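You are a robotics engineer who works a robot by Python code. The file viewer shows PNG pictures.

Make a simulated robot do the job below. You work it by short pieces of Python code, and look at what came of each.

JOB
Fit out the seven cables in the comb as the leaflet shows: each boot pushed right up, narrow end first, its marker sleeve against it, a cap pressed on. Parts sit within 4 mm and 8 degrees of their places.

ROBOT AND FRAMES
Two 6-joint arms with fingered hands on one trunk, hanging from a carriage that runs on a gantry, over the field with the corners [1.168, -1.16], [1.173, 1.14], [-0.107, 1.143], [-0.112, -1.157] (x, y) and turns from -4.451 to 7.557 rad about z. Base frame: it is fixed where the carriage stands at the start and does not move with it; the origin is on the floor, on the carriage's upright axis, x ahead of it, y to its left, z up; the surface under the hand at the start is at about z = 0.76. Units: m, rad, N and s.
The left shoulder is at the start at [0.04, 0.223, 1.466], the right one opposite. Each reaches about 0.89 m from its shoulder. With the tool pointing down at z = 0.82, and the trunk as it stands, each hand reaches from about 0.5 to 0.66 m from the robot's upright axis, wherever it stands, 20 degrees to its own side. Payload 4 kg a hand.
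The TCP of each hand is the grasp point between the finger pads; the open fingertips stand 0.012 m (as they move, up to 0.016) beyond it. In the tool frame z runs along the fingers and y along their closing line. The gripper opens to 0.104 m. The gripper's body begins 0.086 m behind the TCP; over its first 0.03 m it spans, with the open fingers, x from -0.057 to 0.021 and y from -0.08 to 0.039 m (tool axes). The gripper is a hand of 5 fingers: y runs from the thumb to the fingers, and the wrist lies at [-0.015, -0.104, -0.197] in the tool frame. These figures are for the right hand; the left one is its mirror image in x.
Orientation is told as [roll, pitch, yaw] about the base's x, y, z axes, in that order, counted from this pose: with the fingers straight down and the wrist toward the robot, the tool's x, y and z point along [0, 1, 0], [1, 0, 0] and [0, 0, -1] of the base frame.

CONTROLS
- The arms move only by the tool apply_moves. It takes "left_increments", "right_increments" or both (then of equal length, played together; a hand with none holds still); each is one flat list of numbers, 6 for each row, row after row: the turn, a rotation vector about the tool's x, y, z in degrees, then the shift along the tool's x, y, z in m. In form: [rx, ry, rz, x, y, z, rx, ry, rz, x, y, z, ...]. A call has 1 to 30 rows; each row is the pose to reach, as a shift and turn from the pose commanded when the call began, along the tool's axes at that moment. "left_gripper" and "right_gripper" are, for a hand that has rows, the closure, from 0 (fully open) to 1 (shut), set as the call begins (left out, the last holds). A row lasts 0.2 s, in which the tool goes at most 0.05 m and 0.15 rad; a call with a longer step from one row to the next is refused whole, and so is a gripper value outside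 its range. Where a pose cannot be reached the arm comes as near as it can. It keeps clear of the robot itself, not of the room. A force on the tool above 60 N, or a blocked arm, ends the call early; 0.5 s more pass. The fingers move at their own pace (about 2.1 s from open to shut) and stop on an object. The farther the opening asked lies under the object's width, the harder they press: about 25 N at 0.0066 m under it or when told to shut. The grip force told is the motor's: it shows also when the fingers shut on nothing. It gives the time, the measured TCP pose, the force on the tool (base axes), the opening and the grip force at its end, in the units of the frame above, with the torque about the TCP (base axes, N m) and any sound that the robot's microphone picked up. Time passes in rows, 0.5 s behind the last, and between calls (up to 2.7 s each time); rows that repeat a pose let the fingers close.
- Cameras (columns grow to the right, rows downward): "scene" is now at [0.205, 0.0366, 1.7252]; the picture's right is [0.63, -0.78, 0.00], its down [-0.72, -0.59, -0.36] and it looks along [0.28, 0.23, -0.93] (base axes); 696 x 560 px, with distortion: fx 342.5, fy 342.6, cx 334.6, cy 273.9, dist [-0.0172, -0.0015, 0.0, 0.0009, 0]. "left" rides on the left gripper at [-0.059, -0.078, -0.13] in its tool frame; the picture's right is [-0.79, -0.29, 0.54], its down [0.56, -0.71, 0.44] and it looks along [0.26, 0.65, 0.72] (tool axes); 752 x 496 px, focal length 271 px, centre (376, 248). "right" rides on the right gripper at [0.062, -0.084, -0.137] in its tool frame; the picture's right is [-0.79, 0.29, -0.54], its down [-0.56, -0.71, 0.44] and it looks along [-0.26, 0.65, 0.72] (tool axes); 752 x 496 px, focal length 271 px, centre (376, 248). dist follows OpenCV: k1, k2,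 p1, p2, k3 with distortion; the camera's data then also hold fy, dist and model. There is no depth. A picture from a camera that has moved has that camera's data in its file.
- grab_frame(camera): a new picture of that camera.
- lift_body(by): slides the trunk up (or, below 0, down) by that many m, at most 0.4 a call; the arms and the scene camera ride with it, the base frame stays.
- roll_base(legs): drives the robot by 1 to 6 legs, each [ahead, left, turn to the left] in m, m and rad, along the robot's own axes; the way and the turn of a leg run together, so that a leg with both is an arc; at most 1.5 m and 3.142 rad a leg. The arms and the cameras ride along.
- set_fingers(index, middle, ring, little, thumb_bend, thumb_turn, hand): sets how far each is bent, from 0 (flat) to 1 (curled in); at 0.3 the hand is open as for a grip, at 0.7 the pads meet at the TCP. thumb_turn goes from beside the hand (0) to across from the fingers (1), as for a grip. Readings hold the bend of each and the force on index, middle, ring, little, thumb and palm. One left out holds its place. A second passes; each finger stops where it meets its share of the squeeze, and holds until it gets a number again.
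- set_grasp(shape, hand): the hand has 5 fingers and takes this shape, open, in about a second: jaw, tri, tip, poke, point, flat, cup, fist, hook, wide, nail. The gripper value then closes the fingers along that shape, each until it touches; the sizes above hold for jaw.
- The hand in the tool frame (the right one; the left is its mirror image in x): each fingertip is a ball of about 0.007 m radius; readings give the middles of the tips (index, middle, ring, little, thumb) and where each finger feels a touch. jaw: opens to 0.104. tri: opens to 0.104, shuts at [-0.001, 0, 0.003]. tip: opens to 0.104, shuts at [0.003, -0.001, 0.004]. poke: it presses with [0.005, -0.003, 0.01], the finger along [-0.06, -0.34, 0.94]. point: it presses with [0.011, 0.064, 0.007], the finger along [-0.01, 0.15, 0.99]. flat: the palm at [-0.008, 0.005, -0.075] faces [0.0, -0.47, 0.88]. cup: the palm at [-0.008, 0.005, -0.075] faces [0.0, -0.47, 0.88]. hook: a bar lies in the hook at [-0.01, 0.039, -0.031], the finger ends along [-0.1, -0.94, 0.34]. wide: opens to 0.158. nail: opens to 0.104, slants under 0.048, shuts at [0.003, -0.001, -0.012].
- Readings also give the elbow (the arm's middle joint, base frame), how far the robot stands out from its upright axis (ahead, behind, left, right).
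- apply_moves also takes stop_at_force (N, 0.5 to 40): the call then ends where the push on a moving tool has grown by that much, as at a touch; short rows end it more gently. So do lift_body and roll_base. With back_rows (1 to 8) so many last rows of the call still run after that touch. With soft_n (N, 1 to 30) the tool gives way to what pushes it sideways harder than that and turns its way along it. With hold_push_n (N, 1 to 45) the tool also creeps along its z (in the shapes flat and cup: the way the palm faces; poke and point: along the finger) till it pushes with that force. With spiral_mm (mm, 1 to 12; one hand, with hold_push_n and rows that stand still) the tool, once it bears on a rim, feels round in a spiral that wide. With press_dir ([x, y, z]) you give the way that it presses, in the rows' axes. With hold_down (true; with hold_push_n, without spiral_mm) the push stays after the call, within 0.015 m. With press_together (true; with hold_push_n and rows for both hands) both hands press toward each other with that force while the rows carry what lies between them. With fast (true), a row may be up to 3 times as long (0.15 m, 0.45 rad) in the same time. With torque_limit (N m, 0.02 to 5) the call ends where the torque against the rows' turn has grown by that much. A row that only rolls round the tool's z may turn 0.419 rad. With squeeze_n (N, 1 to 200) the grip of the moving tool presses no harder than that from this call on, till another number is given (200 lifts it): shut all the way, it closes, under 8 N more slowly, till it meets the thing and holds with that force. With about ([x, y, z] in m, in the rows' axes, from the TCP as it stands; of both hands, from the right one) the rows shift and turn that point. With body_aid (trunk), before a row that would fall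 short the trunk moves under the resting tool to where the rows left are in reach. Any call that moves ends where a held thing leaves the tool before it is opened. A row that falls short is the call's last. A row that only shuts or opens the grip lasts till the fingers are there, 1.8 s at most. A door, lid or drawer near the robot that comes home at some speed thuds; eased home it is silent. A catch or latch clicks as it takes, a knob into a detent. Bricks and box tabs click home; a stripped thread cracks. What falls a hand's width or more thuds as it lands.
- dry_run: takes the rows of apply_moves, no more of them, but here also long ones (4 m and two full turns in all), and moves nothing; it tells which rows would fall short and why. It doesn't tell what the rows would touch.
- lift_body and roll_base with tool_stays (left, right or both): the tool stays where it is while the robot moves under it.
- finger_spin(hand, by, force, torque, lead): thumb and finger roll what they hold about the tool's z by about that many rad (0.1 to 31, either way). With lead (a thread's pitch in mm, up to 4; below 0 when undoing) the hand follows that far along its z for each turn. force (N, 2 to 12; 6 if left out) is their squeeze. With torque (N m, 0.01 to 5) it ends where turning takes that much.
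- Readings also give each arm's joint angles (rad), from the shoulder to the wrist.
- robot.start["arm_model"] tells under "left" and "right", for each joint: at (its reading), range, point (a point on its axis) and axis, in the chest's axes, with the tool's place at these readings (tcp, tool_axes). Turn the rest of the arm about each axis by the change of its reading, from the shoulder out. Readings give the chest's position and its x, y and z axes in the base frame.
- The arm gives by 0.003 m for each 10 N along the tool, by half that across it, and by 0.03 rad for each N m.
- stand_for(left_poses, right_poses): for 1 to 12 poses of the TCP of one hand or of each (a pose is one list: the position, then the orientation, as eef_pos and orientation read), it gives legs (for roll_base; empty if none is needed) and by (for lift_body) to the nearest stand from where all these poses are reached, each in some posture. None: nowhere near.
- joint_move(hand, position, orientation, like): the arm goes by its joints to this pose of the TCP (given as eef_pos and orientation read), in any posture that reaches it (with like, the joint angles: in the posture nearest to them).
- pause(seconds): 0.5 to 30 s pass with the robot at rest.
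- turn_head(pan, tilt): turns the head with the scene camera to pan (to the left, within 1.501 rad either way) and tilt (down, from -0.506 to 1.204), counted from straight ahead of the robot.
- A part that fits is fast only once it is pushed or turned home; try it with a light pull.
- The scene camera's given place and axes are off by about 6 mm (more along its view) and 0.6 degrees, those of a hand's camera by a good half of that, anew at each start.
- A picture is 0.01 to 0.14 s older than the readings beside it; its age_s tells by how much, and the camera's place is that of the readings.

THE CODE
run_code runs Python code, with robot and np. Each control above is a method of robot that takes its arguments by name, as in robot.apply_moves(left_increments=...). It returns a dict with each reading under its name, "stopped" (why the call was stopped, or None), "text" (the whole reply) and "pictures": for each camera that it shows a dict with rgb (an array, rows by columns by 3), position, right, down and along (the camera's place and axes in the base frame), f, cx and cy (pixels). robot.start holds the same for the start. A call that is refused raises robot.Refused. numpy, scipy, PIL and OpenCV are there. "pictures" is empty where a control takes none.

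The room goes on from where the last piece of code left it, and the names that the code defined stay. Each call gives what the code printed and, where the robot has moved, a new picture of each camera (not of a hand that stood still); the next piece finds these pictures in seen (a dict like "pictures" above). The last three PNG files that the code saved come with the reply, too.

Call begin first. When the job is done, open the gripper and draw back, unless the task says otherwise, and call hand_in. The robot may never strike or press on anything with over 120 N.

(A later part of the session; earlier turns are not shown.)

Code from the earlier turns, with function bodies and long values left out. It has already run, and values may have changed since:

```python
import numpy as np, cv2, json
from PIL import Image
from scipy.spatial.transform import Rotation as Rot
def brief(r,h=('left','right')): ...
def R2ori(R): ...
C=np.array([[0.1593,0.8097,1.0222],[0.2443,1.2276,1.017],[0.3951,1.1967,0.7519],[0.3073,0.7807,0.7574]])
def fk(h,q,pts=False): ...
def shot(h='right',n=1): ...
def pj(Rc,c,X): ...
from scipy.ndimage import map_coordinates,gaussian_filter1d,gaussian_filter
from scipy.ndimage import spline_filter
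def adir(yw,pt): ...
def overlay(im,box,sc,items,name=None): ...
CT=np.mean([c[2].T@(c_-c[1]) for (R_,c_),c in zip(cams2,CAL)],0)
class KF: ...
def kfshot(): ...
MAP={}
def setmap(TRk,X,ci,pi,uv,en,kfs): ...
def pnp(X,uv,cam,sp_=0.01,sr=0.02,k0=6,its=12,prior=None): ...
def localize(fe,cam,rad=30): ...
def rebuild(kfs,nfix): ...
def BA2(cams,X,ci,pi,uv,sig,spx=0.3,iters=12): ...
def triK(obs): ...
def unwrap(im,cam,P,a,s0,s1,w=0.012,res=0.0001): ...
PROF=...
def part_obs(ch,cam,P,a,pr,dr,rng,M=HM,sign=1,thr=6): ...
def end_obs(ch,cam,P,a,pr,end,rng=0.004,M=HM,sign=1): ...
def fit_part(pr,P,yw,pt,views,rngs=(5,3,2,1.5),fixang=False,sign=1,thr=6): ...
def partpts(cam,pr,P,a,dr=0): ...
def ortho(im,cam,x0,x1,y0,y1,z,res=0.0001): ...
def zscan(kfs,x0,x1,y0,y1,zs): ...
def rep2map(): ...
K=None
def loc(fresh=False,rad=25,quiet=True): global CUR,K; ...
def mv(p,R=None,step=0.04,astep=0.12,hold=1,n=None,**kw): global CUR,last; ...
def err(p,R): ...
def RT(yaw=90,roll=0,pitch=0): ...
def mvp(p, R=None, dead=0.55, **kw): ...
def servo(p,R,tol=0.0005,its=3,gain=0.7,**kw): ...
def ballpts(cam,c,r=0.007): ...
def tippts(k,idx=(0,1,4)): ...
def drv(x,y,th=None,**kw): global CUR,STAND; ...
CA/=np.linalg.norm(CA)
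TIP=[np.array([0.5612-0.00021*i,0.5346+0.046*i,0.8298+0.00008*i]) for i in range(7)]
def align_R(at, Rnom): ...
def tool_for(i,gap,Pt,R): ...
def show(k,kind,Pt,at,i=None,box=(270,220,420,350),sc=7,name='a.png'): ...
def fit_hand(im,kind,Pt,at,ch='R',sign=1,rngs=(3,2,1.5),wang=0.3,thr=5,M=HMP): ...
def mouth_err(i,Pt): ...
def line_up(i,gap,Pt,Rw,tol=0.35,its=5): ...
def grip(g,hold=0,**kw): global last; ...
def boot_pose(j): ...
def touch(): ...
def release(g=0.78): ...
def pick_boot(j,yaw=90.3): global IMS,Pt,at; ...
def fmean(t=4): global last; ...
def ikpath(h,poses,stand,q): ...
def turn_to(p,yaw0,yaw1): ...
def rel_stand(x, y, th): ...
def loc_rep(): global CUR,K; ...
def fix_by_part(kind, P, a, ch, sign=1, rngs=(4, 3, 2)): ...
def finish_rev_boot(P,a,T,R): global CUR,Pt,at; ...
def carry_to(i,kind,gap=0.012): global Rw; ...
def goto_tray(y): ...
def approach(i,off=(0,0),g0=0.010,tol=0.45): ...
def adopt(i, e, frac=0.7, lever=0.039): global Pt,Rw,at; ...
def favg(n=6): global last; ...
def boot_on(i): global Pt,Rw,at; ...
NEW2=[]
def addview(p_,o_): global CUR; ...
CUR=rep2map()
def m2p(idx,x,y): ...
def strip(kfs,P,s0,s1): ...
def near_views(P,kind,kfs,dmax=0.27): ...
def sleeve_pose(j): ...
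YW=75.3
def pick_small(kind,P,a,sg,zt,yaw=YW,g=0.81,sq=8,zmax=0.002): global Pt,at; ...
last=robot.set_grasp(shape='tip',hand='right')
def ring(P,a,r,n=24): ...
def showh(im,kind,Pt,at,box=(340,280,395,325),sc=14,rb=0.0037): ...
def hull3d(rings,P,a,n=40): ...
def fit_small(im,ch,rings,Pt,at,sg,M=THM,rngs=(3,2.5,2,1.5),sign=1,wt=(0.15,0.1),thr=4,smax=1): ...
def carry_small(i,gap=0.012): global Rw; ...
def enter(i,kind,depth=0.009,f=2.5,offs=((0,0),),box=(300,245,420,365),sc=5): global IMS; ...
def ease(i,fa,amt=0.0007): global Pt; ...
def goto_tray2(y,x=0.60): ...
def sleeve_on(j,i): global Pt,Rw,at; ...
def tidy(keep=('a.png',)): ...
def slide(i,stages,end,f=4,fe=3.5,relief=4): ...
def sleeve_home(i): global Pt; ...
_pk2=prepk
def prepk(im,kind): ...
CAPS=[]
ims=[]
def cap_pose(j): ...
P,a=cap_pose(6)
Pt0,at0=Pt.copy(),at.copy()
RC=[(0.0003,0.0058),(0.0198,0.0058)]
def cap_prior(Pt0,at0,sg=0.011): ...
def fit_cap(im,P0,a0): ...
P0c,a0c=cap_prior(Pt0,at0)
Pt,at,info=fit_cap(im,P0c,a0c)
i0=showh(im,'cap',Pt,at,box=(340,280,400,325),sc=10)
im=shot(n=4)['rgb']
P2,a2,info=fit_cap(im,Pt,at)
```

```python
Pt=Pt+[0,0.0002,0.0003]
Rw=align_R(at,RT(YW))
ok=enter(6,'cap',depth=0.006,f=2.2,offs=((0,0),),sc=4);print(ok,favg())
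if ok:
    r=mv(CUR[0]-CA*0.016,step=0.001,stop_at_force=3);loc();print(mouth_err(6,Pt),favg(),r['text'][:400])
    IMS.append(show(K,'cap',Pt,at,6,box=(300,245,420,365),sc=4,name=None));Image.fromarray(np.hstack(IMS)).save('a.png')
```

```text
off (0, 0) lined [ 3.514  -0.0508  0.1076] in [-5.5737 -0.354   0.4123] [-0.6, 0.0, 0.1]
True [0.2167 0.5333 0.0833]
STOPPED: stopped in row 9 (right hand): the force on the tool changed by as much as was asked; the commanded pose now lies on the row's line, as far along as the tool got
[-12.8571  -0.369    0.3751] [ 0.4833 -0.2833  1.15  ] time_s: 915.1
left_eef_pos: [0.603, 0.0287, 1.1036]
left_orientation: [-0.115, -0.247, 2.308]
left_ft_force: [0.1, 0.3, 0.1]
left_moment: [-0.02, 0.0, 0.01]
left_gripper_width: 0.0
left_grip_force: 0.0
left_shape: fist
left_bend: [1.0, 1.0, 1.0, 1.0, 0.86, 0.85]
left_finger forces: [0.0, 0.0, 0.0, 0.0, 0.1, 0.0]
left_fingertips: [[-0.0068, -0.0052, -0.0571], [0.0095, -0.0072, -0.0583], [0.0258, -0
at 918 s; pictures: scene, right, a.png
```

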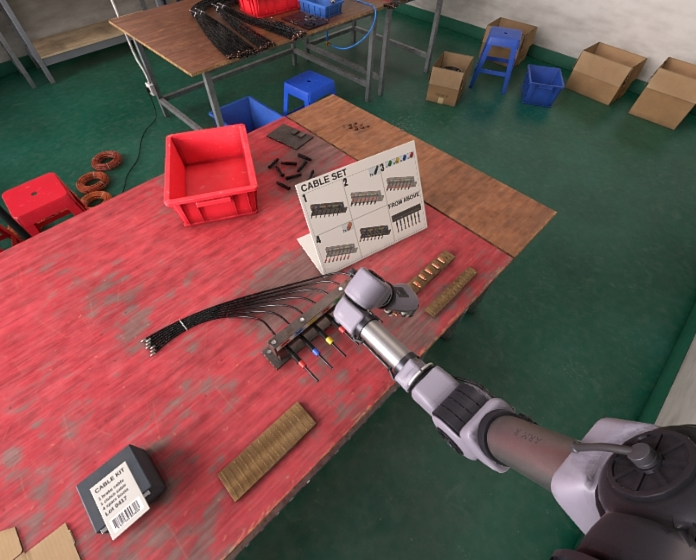

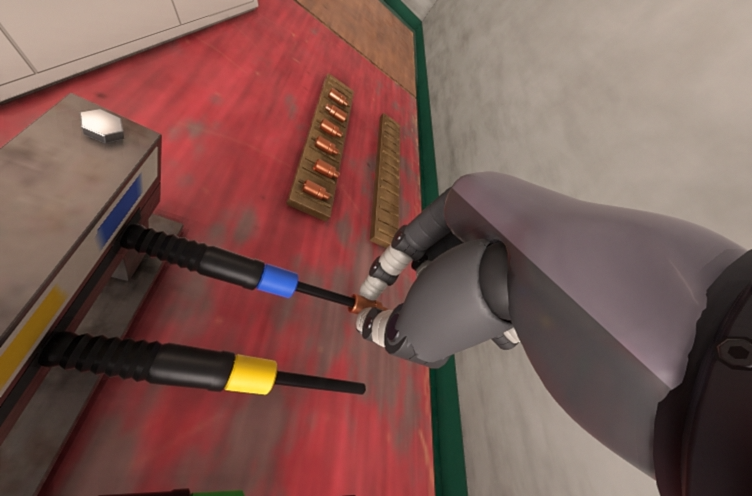

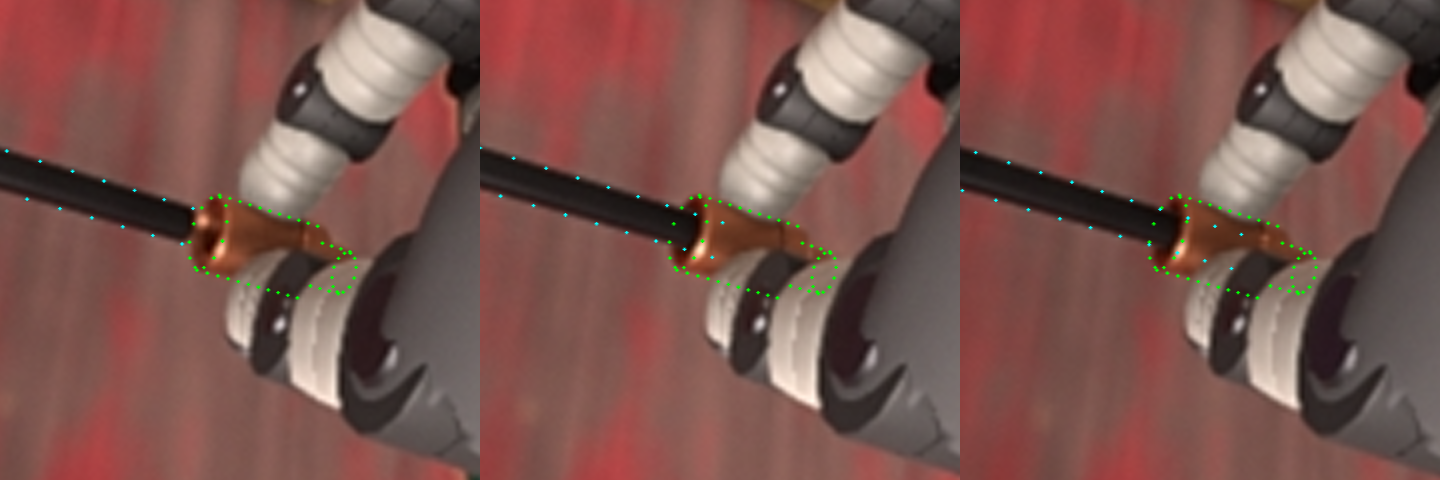

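```python
Xm=MAP['X'][np.unique(MAP['pi'])]
n0=np.cross(C[2]-C[3],C[0]-C[3]);n0/=np.linalg.norm(n0)
s_=(abs((Xm-C[3])@n0)<0.015)&(Xm[:,1]>0.8)&(Xm[:,2]>0.775)&(Xm[:,0]<0.41)&(Xm[:,1]>0.88)
Q=Xm[s_]
for _ in range(4):
    c0=Q.mean(0);nn=np.linalg.svd(Q-c0)[2][2];d=(Q-c0)@nn;Q=Q[abs(d)<max(0.0008,2*np.median(abs(d))*1.5)]
nn*=np.sign(nn[0]);eu=np.cross([0,0,1.],nn);eu/=np.linalg.norm(eu);ev=np.cross(nn,eu);print(len(Q),nn,eu,ev)
org=C[2]-nn*((C[2]-c0)@nn)
def leaf(k,u0,u1,v0,v1,res=0.00012):
    U,V=np.meshgrid(np.arange(u0,u1,res),np.arange(v1,v0,-res))
    uv=pj(*k.cam,(org+U[...,None]*eu+V[...,None]*ev).reshape(-1,3)).reshape(U.shape+(2,)).astype(np.float32)
    return cv2.remap(k.im,uv[...,0],uv[...,1],cv2.INTER_CUBIC)
L_=leaf(NEW2[19],-0.15,0.0,0.02,0.115);Image.fromarray(L_).save('a.png')
```

```text
153 [ 0.8464 -0.1821  0.5004] [ 0.2104  0.9776 -0.    ] [-0.4892  0.1053  0.8658]
at 918 s; pictures: a.png
```

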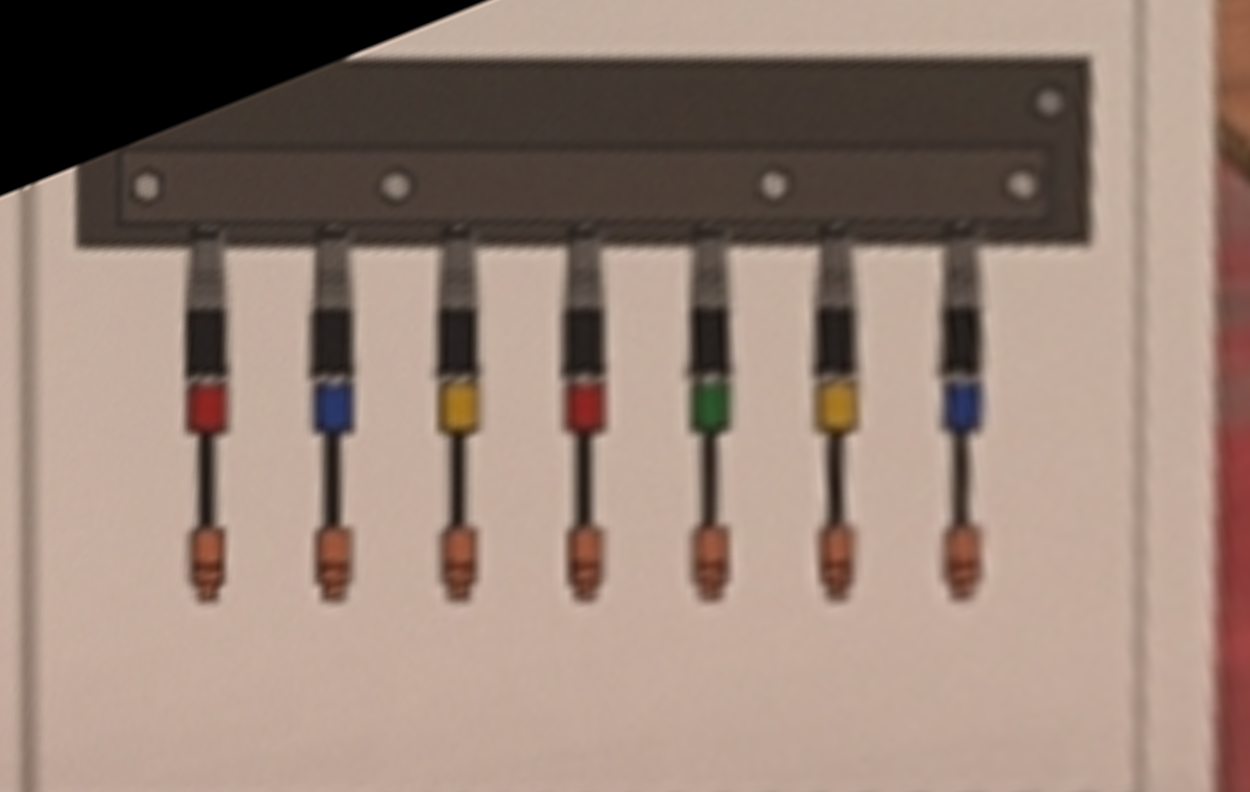

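```python
BASEK=set(robot.start.keys())|{'right_touch','left_touch'}
def extra(r): return {k:v for k,v in r.items() if k not in BASEK and 'joints allow' not in k and not k.startswith('stopped in')}
r=grip(1.0,hold=3,squeeze_n=15);brief(r,'right');print(touch(),extra(r))
ims=[]
for f in (6,10):
    r=mv(CUR[0]-CA*0.007,step=0.0005,stop_at_force=f);print(r['right_ft_force'],extra(r));loc();print(f,mouth_err(6,Pt),favg(3),last['right_finger forces'],touch())
    ims.append(show(K,'cap',Pt,at,6,box=(325,275,405,335),sc=9,name=None))
Image.fromarray(np.hstack(ims)).save('a.png')
```

```text
t=919.5 stopped=None base=[1.0057, 0.3226, -3.141] chestz=1.3753
 right: pos=[0.5626, 0.8118, 0.8375] ori=[-0.036, -0.012, 1.281] F=[1.4, -0.2, 4.1] M=[0.0, -0.01, 0.02] w=0.0068 g=4.8 ff=[4.0, 0.0, 0.1, 0.0, 5.5, 0.0]
[[0.0052, 0.0033, 0.006], None, None, None, [0.0013, -0.0062, 0.0055]] {'left_mean force': [0.0, -0.08, 0.07], 'right_mean force': [0.37, -0.47, 2.48]}
STOPPED: stopped in row 16 (right hand): the force on the tool changed by as much as was asked; the commanded pose now lies on the row's line, as far along as the tool got
[2.8, -1.2, 2.0] {}
6 [-16.1425  -0.1368   1.3462] [ 2.9667 -1.1     1.9   ] [3.5, 0.1, 0.1, 0.0, 4.6, 0.0] [[0.005, 0.0043, 0.0063], None, None, None, [0.001, -0.0058, 0.0052]]
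[5.9, -2.1, 4.3] {}
10 [-22.6142   0.1449   1.2944] [ 5.6667 -2.4     4.6667] [3.4, 0.1, 0.1, 0.0, 6.6, 0.0] [[0.0054, 0.0031, 0.0064], None, None, None, [0.0001, -0.0061, 0.0053]]
at 930 s; pictures: scene, right, a.png
```

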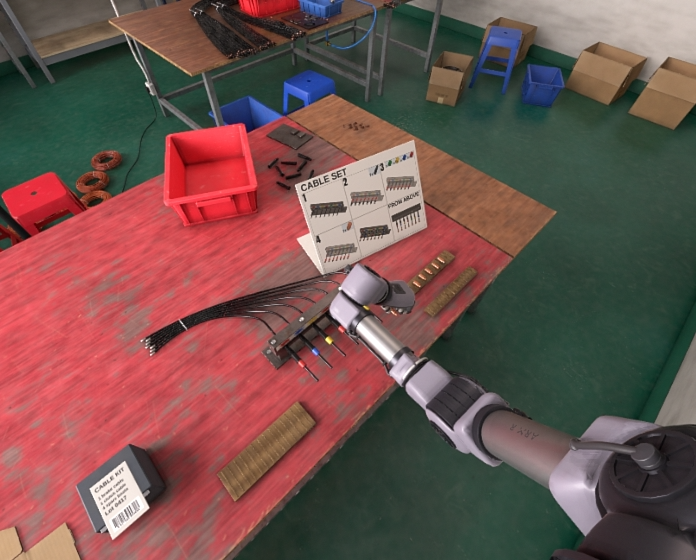

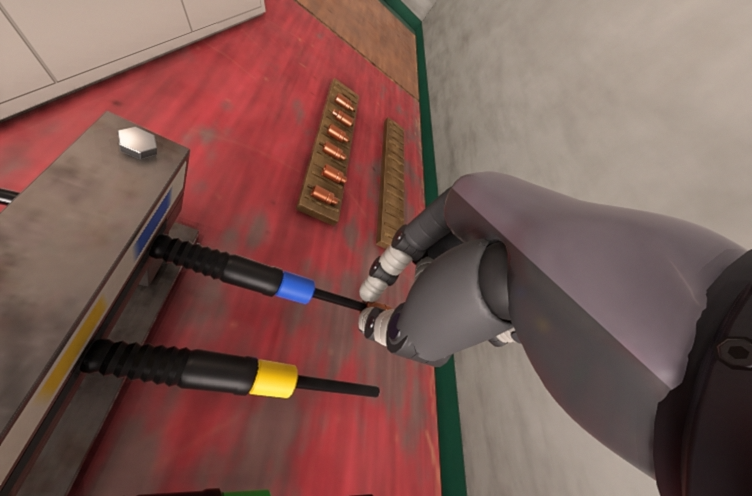

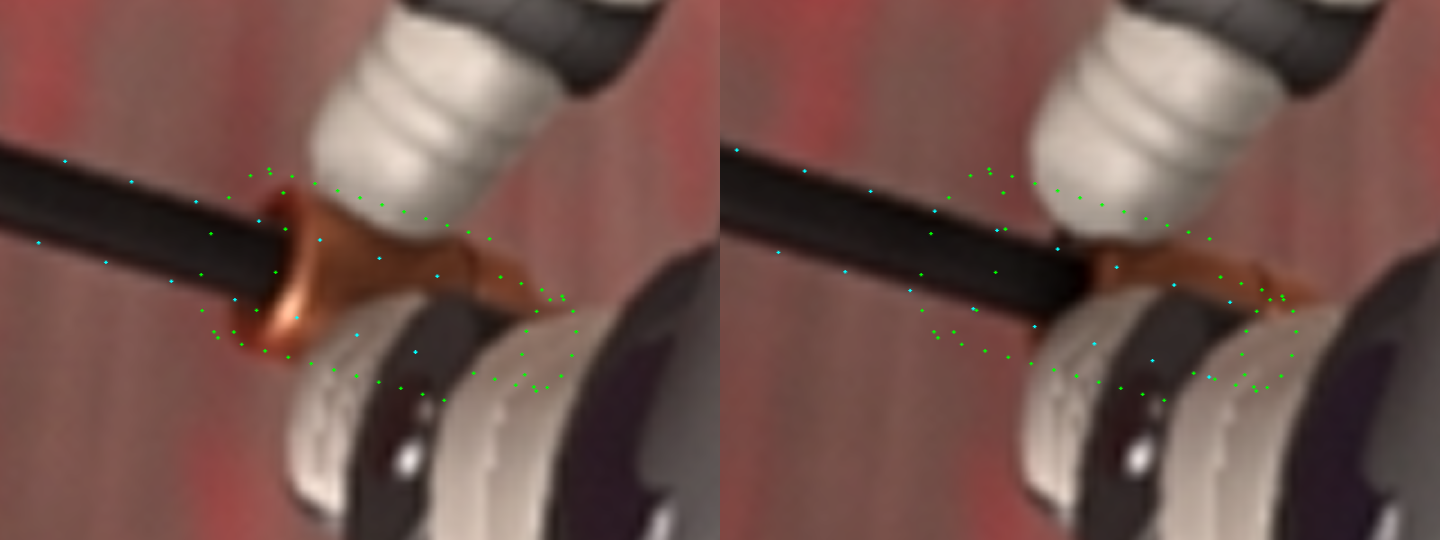

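```python
mv(CUR[0]+CA*0.001+[0,0,0.0005],hold=0)
release();mv([0.60,TIP[6][1]+0.01,0.845],RT(90.3),step=0.02);loc()
def depth_strip(k,i,res=0.0001,s0=-0.03,s1=0.025):
    u=unwrap(k.im,k.cam,TIP[i],CA,s0,s1,w=0.010,res=res).copy()
    for s_ in np.arange(s0,s1,0.005):
        x=int(round((s_-s0)/res));u[:(16 if abs(s_)<1e-6 else 7),x]=(0,255,0)
    return u
ims=[depth_strip(K,6)]
mv([0.625,TIP[6][1]+0.04,0.83]);loc();ims.append(depth_strip(K,6));print(K.cam[1])
Image.fromarray(cv2.resize(np.hstack(ims),None,fx=1.4,fy=1.4)).save('a.png')
```

```text
open 0.0225 [0.0, 0.0, 0.0, 0.1, 0.0, 0.0]
[0.5647 0.7689 0.9645]
at 937 s; pictures: scene, right, a.png
```

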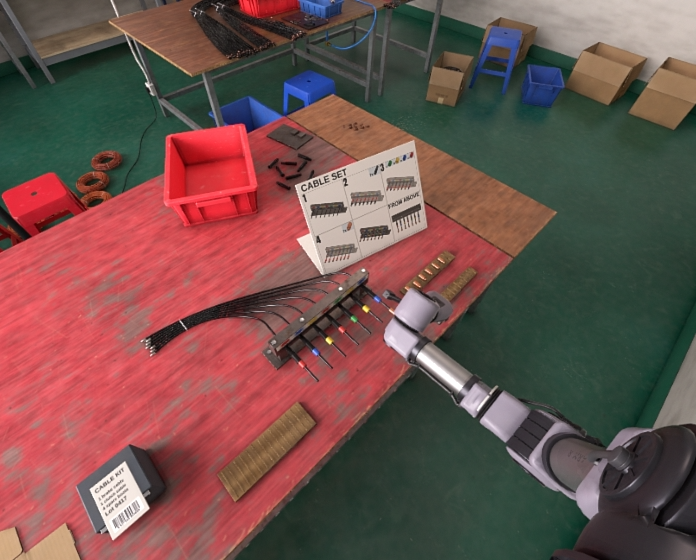

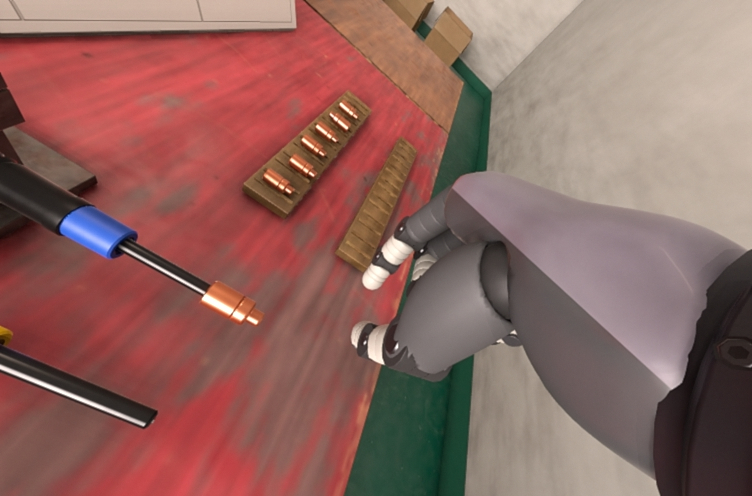

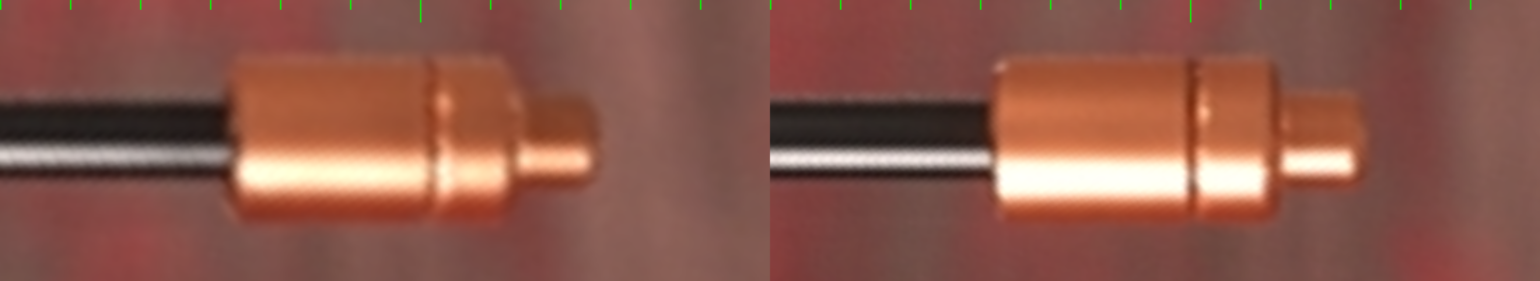

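```python
def cap_depth(i,k=None):
    k=k or K
    ch=prepk(k.im,'capR');pr=PROF['cap'];P=TIP[i]-CA*0.014
    u=unwrap(k.im,k.cam,TIP[i],CA,-0.03,0.025,w=0.0012).astype(float).mean(0)
    g=gaussian_filter1d(np.minimum(u[:,0]-u[:,2],60),4,order=1);s_=-30+0.1*np.arange(len(g))
    m=s_[:250][g[:250].argmax()]
    v=k.cam[1]-(TIP[i]-CA*0.014);t_=(v@CA)/np.linalg.norm(v-CA*(v@CA))
    return m+t_*(5.7 if t_>0 else 2.75)
print(cap_depth(6))
def regrip_cap(i,s_=-0.002,sq=6):
    R=RT(YW);T=TIP[i]+CA*s_-R@np.array([0.004,-0.0002,0.0042])
    mv([CUR[0][0],CUR[0][1],0.865],step=0.02,right_gripper=0.79)
    servo(T+[0,0,0.022],R,step=0.02,tol=0.001,its=1);mvp(T,R,step=0.003,stop_at_force=2.5);loc();servo(T,R,tol=0.0006,its=2)
    grip(1.0,hold=4,squeeze_n=sq);loc();print('regrip',err(T,R)[0],last['right_finger forces'],touch(),last.get('right_mean force'))
regrip_cap(6);p0=CUR[0].copy();i0=overlay(K.im,(325,275,405,335),8,[])
r=mv(CUR[0]+CA*0.005,step=0.0005,stop_at_force=2.5);loc();print((CUR[0]-p0)*1e3,r['right_ft_force'],favg(),extra(r))
Image.fromarray(np.hstack([i0,overlay(K.im,(325,275,405,335),8,[])])).save('a.png')
```

```text
-13.94768664111029
regrip [-0.3529 -0.0311 -0.2931] [5.1, 0.0, 0.1, 0.0, 4.9, 0.0] [[0.0053, 0.0051, 0.0041], None, None, None, [0.001, -0.0066, 0.0028]] [-0.54, 0.03, -0.05]
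STOPPED: stopped in row 7 (right hand): the force on the tool changed by as much as was asked; the commanded pose now lies on the row's line, as far along as the tool got
[ 0.5677 -0.1324  0.4696] [-1.7, 0.7, 0.6] [-1.4833  0.3167  0.0833] {}
at 949 s; pictures: scene, right, a.png
```

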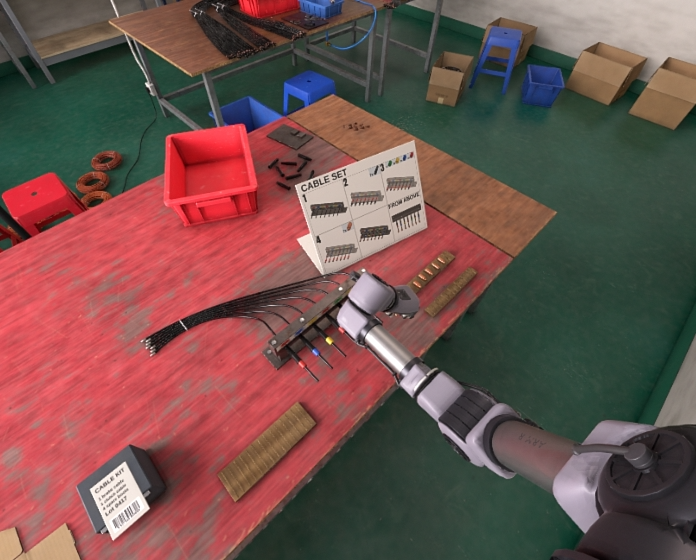

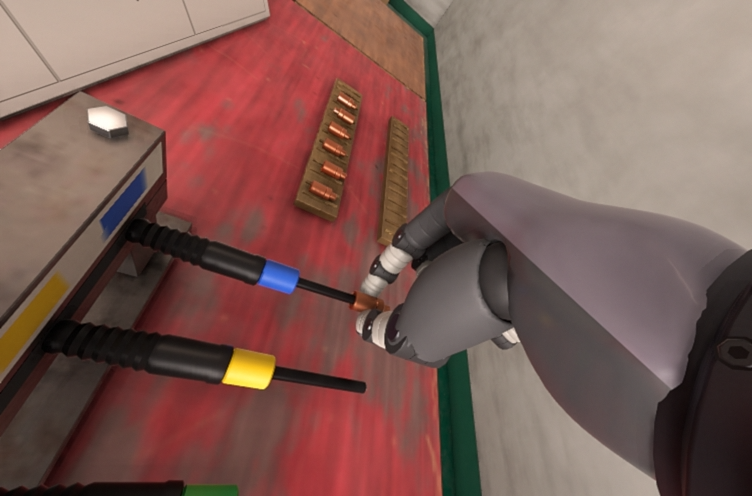

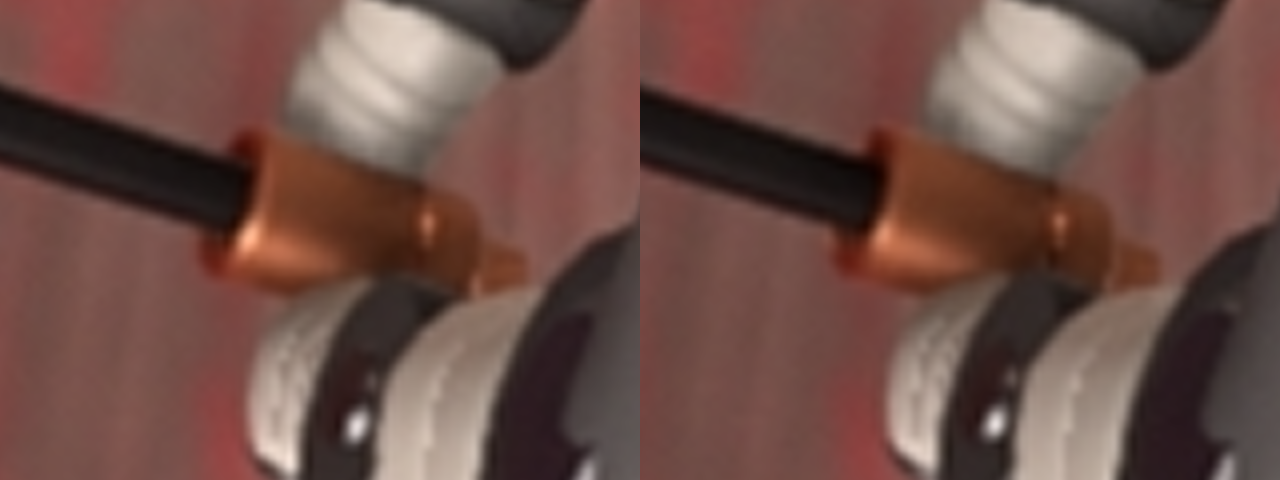

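```python
mv(CUR[0]-CA*0.0008,hold=0)
r=grip(1.0,hold=4,squeeze_n=16);print(r['right_finger forces'],r['right_grip_force'],r.get('right_mean force'));loc();p0=CUR[0].copy()
r=mv(CUR[0]-CA*0.007,step=0.0005,stop_at_force=10);loc();print((CUR[0]-p0)*1e3,r['right_ft_force'],extra(r))
mv(CUR[0]+CA*0.0015,hold=0);release();mv([0.62,TIP[6][1]+0.03,0.86],RT(85),step=0.02);loc();print(cap_depth(6))
def cap_pick(j):
    global Pt,at
    P,a=cap_pose(j);goto_tray2(P[1],0.56);pick_small('cap',P,a,0.011,0.7843-0.00012*(6-j),g=0.83)
    im=shot(n=4)['rgb'];P0c,a0c=cap_prior(Pt.copy(),at.copy());Pt,at,info=fit_cap(im,P0c,a0c);print('fit',P0c,Pt,at,info)
    Pt=Pt+[0,0.0002,0.0003]
    return showh(im,'cap',Pt,at,box=(340,280,400,325),sc=8)
def cap_feed(i,i0):
    global Rw
    carry_small(i);print(last['right_gripper_width'],touch())
    Image.fromarray(np.hstack([i0,showh(shot(n=2)['rgb'],'cap',Pt,at,box=(340,280,400,325),sc=8)])).save('c.png')
    Rw=align_R(at,RT(YW))
    return enter(i,'cap',depth=0.007,f=2.2,offs=((0,0),(-0.4,0.7),(0.4,-0.7)),sc=4)
i0=cap_pick(5);print(cap_feed(5,i0));tidy(('a.png','c.png'))
```

```text
[14.0, 0.1, 0.0, 0.1, 13.3, 0.0] 15.5 [-1.46, 0.99, -0.11]
[-2.8818  0.2668 -0.6285] [9.0, 1.3, 2.0] {}
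 open 0.0229 [0.0, 0.0, 0.0, 0.0, 0.0, 0.0]
-14.082746894881485
above (array([0.5361, 0.0164, 0.2306]), array([-0.069 ,  0.1563, -0.0924])) 0.0156 111
STOPPED: stopped in row 12 (right hand): the force on the tool changed by as much as was asked; the commanded pose now lies on the row's line, as far along as the tool got
down [-1.006   0.6645 -0.2614] [0.1, 0.0, 0.0, 0.0, 0.3, 0.1] [None, None, None, None, [0.0048, -0.0208, 0.0132]]
t=972.3 stopped=None base=[0.999, 0.6187, -3.142] chestz=1.3747
 right: pos=[0.5286, 1.0973, 0.7942] ori=[0.003, 0.002, 1.313] F=[0.4, 0.0, -0.2] M=[-0.01, -0.02, -0.02] w=0.0053 g=7.8 ff=[7.4, 0.0, 0.0, 0.0, 6.9, 0.0]
[ 0.0135 -0.0027  0.0064] [-0.9655  0.2603 -0.0034] [[0.0055, 0.0048, 0.0056], None, None, None, [0.001, -0.0059, 0.0051]]
fit [ 0.0133 -0.0033  0.0066] [ 0.013  -0.0038  0.0068] [-0.9439  0.3298  0.0159] (array([ 0.43,  0.15, -1.18, -0.25, -0.15,  0.23]), 47)
0.004 [[0.0049, 0.0047, 0.0048], None, None, None, [0.002, -0.0064, 0.005]]
STOPPED: stopped in row 8 (right hand): the force on the tool changed by as much as was asked; the commanded pose now lies on the row's line, as far along as the tool got
off (0, 0) lined [ 3.7521  0.1226 -0.3421] in [-3.1052 -0.2439 -0.3531] [0.2, 0.1, 0.5]
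STOPPED: stopped in row 7 (right hand): the force on the tool changed by as much as was asked; the commanded pose now lies on the row's line, as far along as the tool got
off (-0.4, 0.7) lined [ 2.6387 -0.1736  0.521 ] in [-1.5614 -0.3284  0.8289] [2.1, -0.6, -0.5]
STOPPED: stopped in row 2 (right hand): the held thing left the tool; the commanded pose is now the measured one
STOPPED: stopped in row 11 (right hand): the force on the tool changed by as much as was asked; the commanded pose now lies on the row's line, as far along as the tool got
off (0.4, -0.7) lined [ 4.3421  0.4102 -0.7274] in [-2.9229  0.0954 -1.1613] [1.3, 0.3, 0.8]
False
at 996 s; pictures: scene, right, left, c.png, a.png
```

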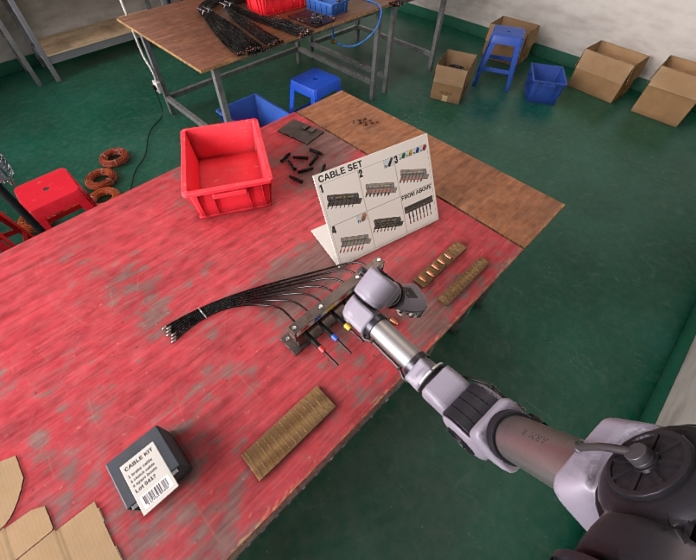

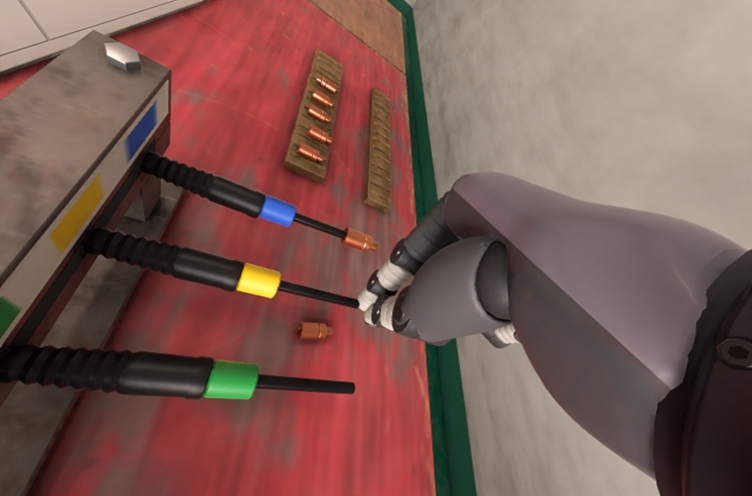

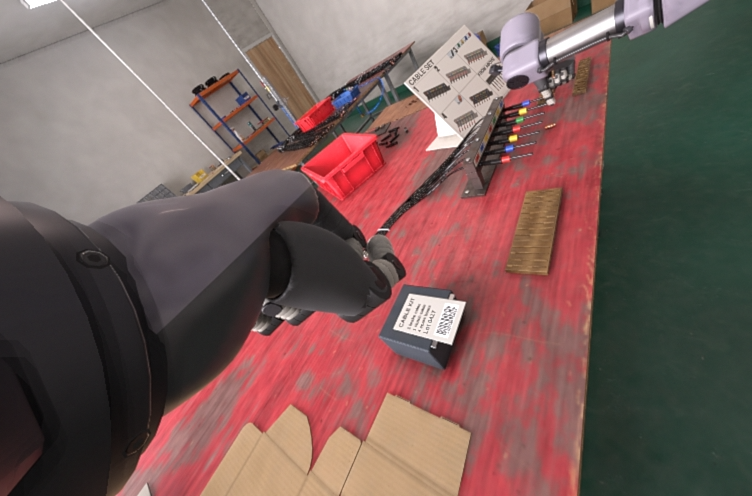

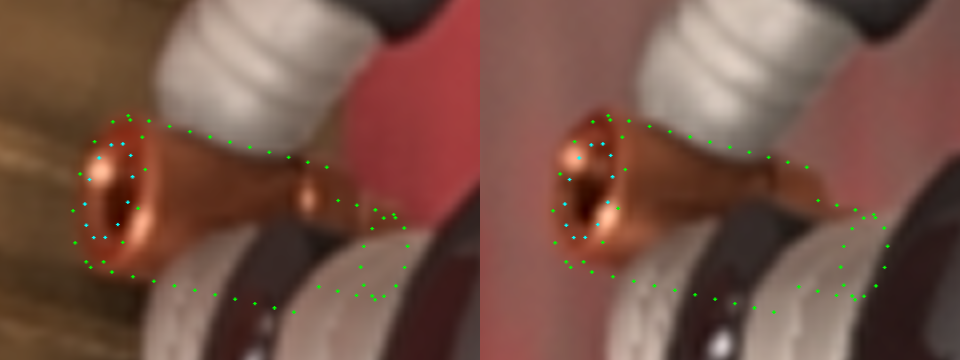

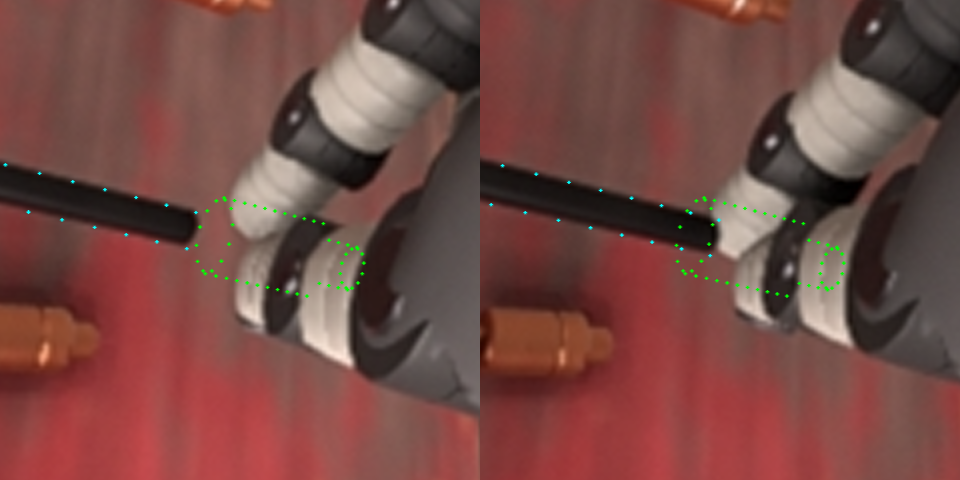

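```python
mv(CUR[0]+CA*0.02,step=0.01,right_gripper=0.8);loc();KA=K
mv([0.635,0.80,0.85],RT(90.3),step=0.02);loc();KB=K
mv([0.65,0.80,0.85],RT(115),step=0.02);loc();KC=K
def ortho_grid(k,x0,x1,y0,y1,z,res=0.00025):
    o=ortho(k.im,k.cam,x0,x1,y0,y1,z,res).copy()
    for x in np.arange(np.ceil(x0*100)/100,x1,0.01): o[:(12 if round(x*100)%5==0 else 5),int((x-x0)/res)]=(0,255,0)
    for y in np.arange(np.ceil(y0*100)/100,y1-1e-6,0.01): o[min(int((y1-y)/res),len(o)-1),:(12 if round(y*100)%5==0 else 5)]=(0,255,0)
    return o
Image.fromarray(np.hstack([ortho_grid(k,0.50,0.62,0.72,0.85,0.766) for k in(KA,KB,KC)])).save('a.png')
```

```text
at 1002 s; pictures: scene, right, a.png
```

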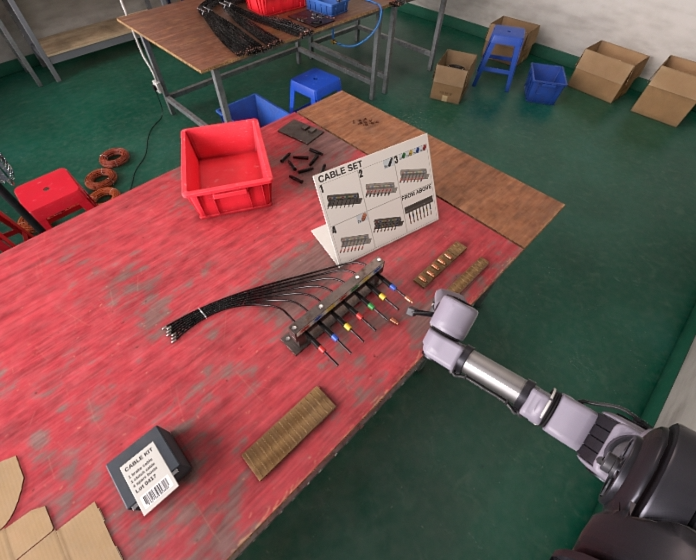

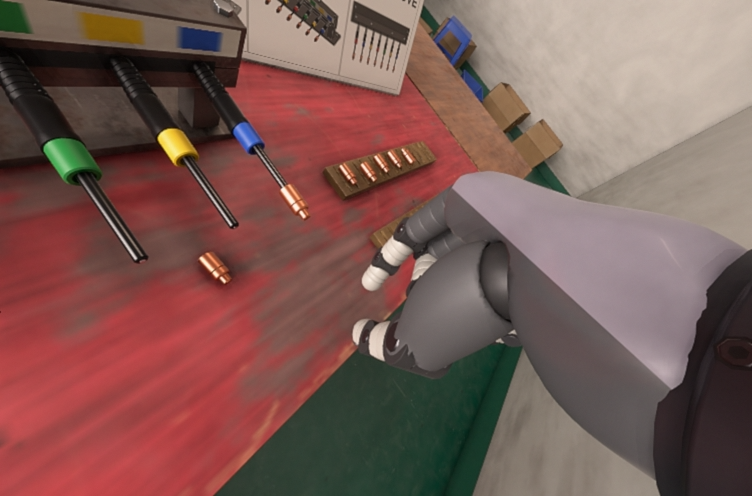

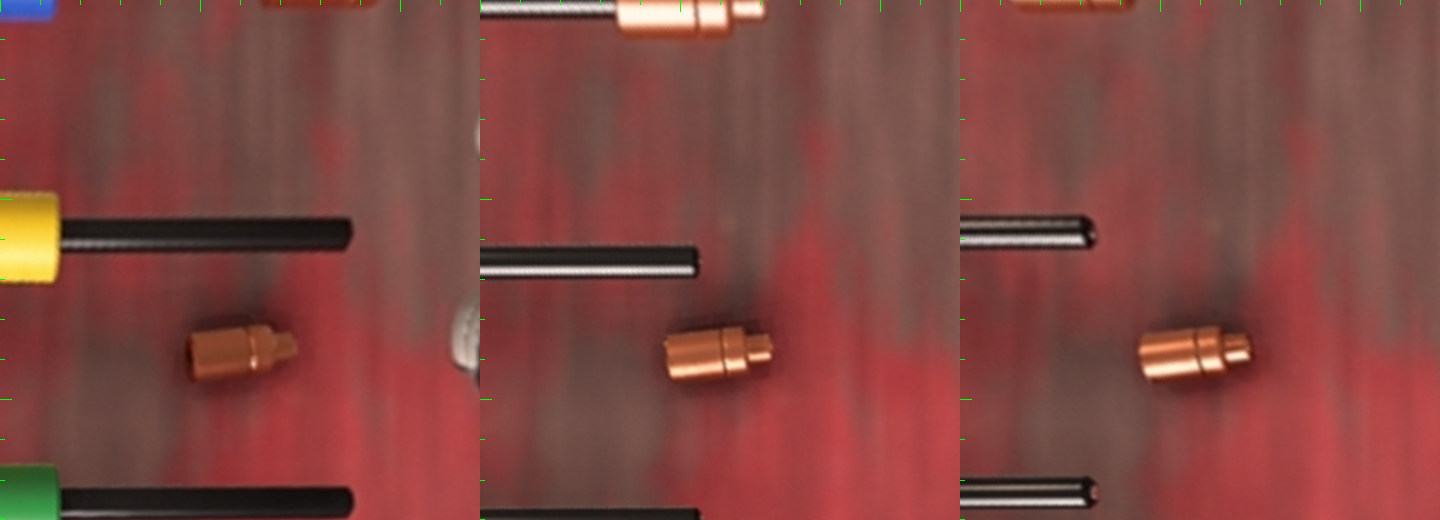

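```python
o=fit_part(PROF['cap'],[0.5472,0.7605,0.766],0.105,0,[(prepk(k.im,'capR'),k.cam) for k in(KA,KB,KC)],rngs=(2.5,2,1.5),thr=3);print(o)
Pc=np.array([0.5472,0.7606,0.766]);ac=adir(0.10,0)
u=np.cross([0,0,1.],ac)
def RTILT(th): return Rot.from_rotvec(u*np.radians(th)).as_matrix()@RT(75.3+5.7)
Rt_=RTILT(32);print(Rt_,np.degrees(R2ori(Rt_)))
PB=np.array([0.004,0.0003,0.0036])   # middle between the two tip centres, tool frame
Gt=Pc+ac*0.016+[0,0,0.004]
q=last['right_joint angles']
for bx,by in ((1.0,0.27),(1.06,0.27),(1.06,0.22),(1.12,0.25),(1.1,0.32)):
    out=ikpath('right',[([0.64,0.77,0.86],RT(81)),([0.64,0.77,0.86],Rt_),(Gt+[0.05,0,0]-Rt_@PB,Rt_),(Gt-Rt_@PB,Rt_)],[bx,by,np.pi,1.375],q)
    pts=fk('right',out[-1][0],True)[2];Rz=Rot.from_euler('z',np.pi).as_matrix()
    print(bx,by,[(round(e,4),round(m,2)) for _,e,m in out],np.round(out[-1][0],2),(pts@Rz.T+[bx,by,1.375])[3:,2])
T=Gt-Rt_@PB
for nme,pt_ in (('cam',CT),('index knuckle',[0.02,0.045,-0.055]),('index knuckle hi',[0.024,0.04,-0.08]),('thumb',[0.02,-0.045,-0.055]),('thumb hi',[0.024,-0.06,-0.08]),('little pip',[-0.055,0.025,-0.04]),('wrist',[-0.015,-0.104,-0.197])): print(nme,T+Rt_@np.array(pt_))
```

```text
{'P': array([0.5472, 0.7607, 0.7663]), 'a': array([0.9884, 0.0958, 0.1178]), 'yw': np.float64(0.0966473343444364), 'pt': np.float64(0.11802918107076761), 'dr': np.float64(-0.0007750328619469596), 'res': np.float64(0.2583058802219964), 'n': 104, 'dL': np.float64(-0.0013500000000000404)}
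[[-0.8415  0.118  -0.5273]
 [ 0.1711  0.9838 -0.0529]
 [ 0.5125 -0.1347 -0.848 ]] [31.146   7.7433 83.1611]
1.0 0.27 [(np.float64(0.0), np.float64(0.34)), (np.float64(0.0), np.float64(0.71)), (np.float64(0.0), np.float64(0.71)), (np.float64(0.0), np.float64(0.68))] [-0.09  0.28  0.    1.29 -0.44 -0.88  2.22] [1.0427 0.9803 0.9448 0.903 ]
1.06 0.27 [(np.float64(0.0), np.float64(0.38)), (np.float64(0.0), np.float64(0.8)), (np.float64(0.0), np.float64(0.67)), (np.float64(0.0), np.float64(0.65))] [ 0.1   0.25  0.    1.08 -0.47 -0.84  2.19] [1.0461 0.9826 0.9448 0.903 ]
1.06 0.22 [(np.float64(0.0), np.float64(0.44)), (np.float64(0.0), np.float64(0.84)), (np.float64(0.0), np.float64(0.77)), (np.float64(0.0), np.float64(0.73))] [ 0.14  0.33  0.    0.98 -0.39 -0.77  2.16] [1.057  0.991  0.9448 0.903 ]
1.12 0.25 [(np.float64(0.0), np.float64(0.49)), (np.float64(0.0), np.float64(0.78)), (np.float64(0.0), np.float64(0.68)), (np.float64(0.0), np.float64(0.65))] [ 0.35  0.25  0.    0.73 -0.52 -0.72  2.21] [1.0718 1.0008 0.9448 0.903 ]
1.1 0.32 [(np.float64(0.0), np.float64(0.38)), (np.float64(0.0), np.float64(0.63)), (np.float64(0.0), np.float64(0.56)), (np.float64(0.0), np.float64(0.54))] [ 0.21  0.14  0.    0.97 -0.6  -0.86  2.23] [1.0484 0.9837 0.9448 0.903 ]
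cam [0.5766 0.6982 0.9289]
index knuckle [0.5858 0.812  0.8219]
index knuckle hi [0.5951 0.8091 0.8458]
thumb [0.5752 0.7235 0.834 ]
thumb hi [0.5833 0.7107 0.8593]
little pip [0.6387 0.7787 0.7734]
wrist [0.6726 0.6669 0.9444]
at 1002 s; pictures: none, as the robot has not moved
```

```python
mv([0.64,0.77,0.87],RT(81),step=0.02)
mv([0.64,0.77,0.87],Rt_,astep=0.1)
mv(T+[0.05,0,0.03],Rt_,step=0.01,stop_at_force=3,right_gripper=0.80);loc();print(K.n,err(T,Rt_))
mv(T+[0.035,0,0.004],Rt_,step=0.003,stop_at_force=3);loc();print(K.n,err(T,Rt_),last['right_finger forces'])
overlay(K.im,(220,170,460,390),4,[(partpts(K.cam,PROF['cap'],Pc,ac),(0,255,0))],'a.png');
```

```text
139 (array([49.0058, -0.9976, 28.9508]), array([-0.323 , -0.1567, -0.031 ]))
109 (array([35.74  ,  1.8877,  3.2288]), array([ 0.0566,  0.1659, -0.0888])) [0.0, 0.1, 0.0, 0.1, 0.0, 0.0]
at 1011 s; pictures: scene, right, a.png
```

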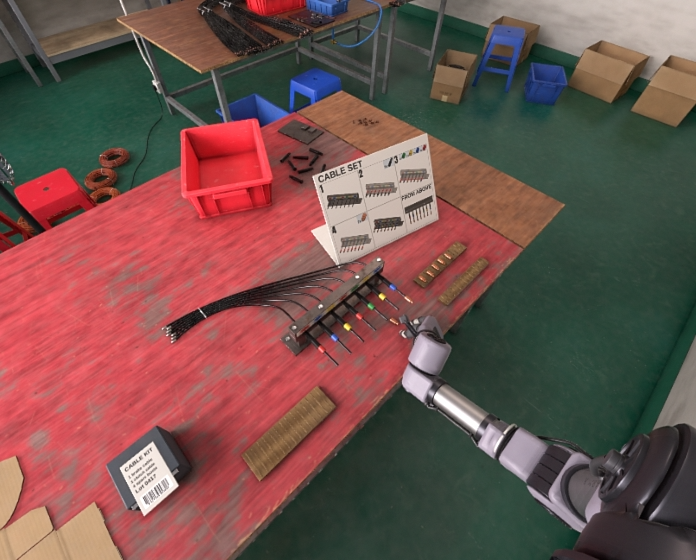

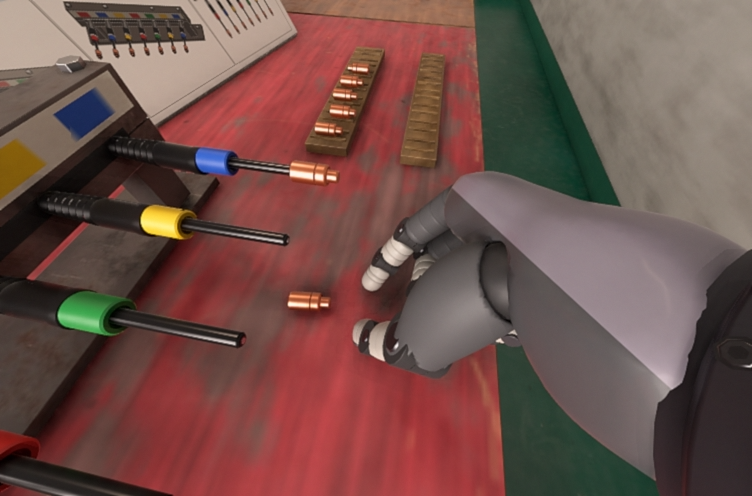

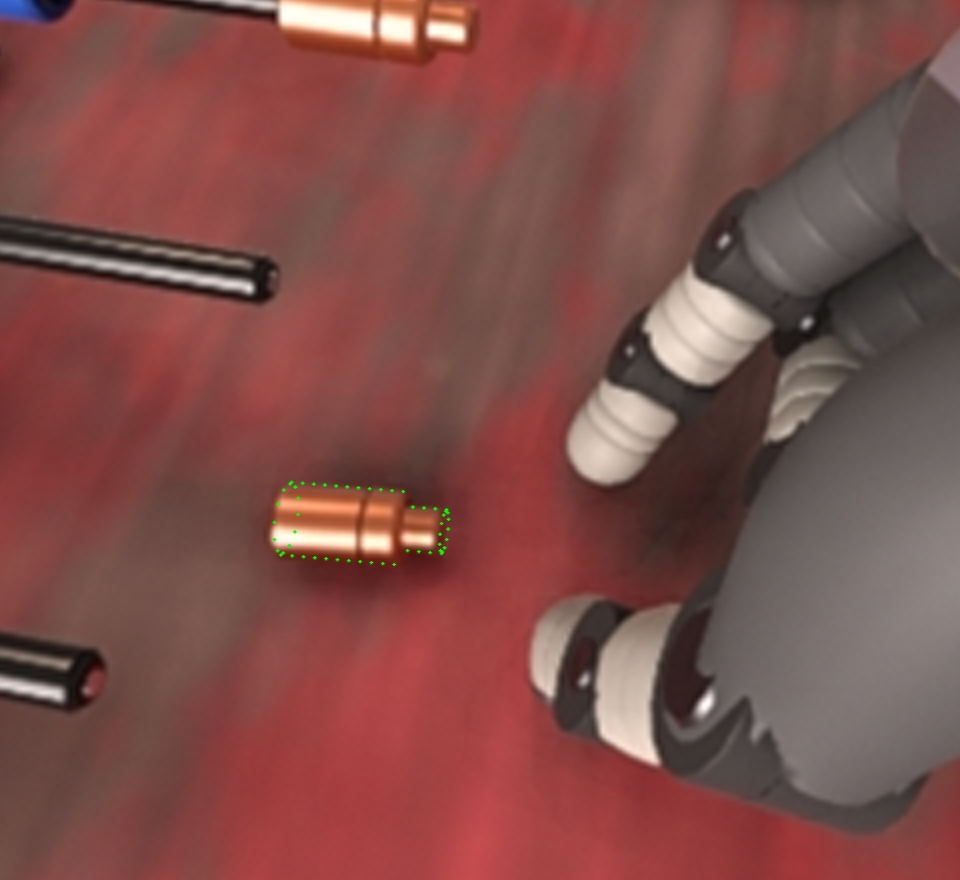

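```python
T=Pc+ac*0.0145+[0,0,0.004]-Rt_@PB
servo(T+ac*0.022+[0,0,0.0025],Rt_,step=0.003,stop_at_force=3,its=2);print(err(T,Rt_))
mvp(T+[0,0,0.0025],Rt_,step=0.002,stop_at_force=2.5);loc();print(err(T,Rt_),last['right_finger forces'],touch())
i0=overlay(K.im,(300,230,440,370),4.5,[(partpts(K.cam,PROF['cap'],Pc,ac),(0,255,0))])
if not last['stopped']:
    mvp(T-[0,0,0.003],Rt_,step=0.0007,stop_at_force=2.5);loc();print(err(T,Rt_),last['right_finger forces'],touch())
Image.fromarray(np.hstack([i0,overlay(K.im,(300,230,440,370),4.5,[(partpts(K.cam,PROF['cap'],Pc,ac),(0,255,0))])])).save('a.png')
```

```text
(array([22.6198,  1.2702,  2.8825]), array([-0.0185,  0.1455, -0.0379]))
(array([-0.7115,  0.4208,  2.6261]), array([ 0.0624,  0.1548, -0.0536])) [0.0, 0.0, 0.1, 0.0, 0.1, 0.0] None
STOPPED: stopped in row 7 (right hand): the force on the tool changed by as much as was asked; the commanded pose now lies on the row's line, as far along as the tool got
(array([0.6523, 0.0438, 0.4572]), array([ 0.0468,  0.1642, -0.0666])) [0.1, 0.0, 0.0, 0.1, 0.0, 0.1] None
at 1018 s; pictures: scene, right, a.png
```

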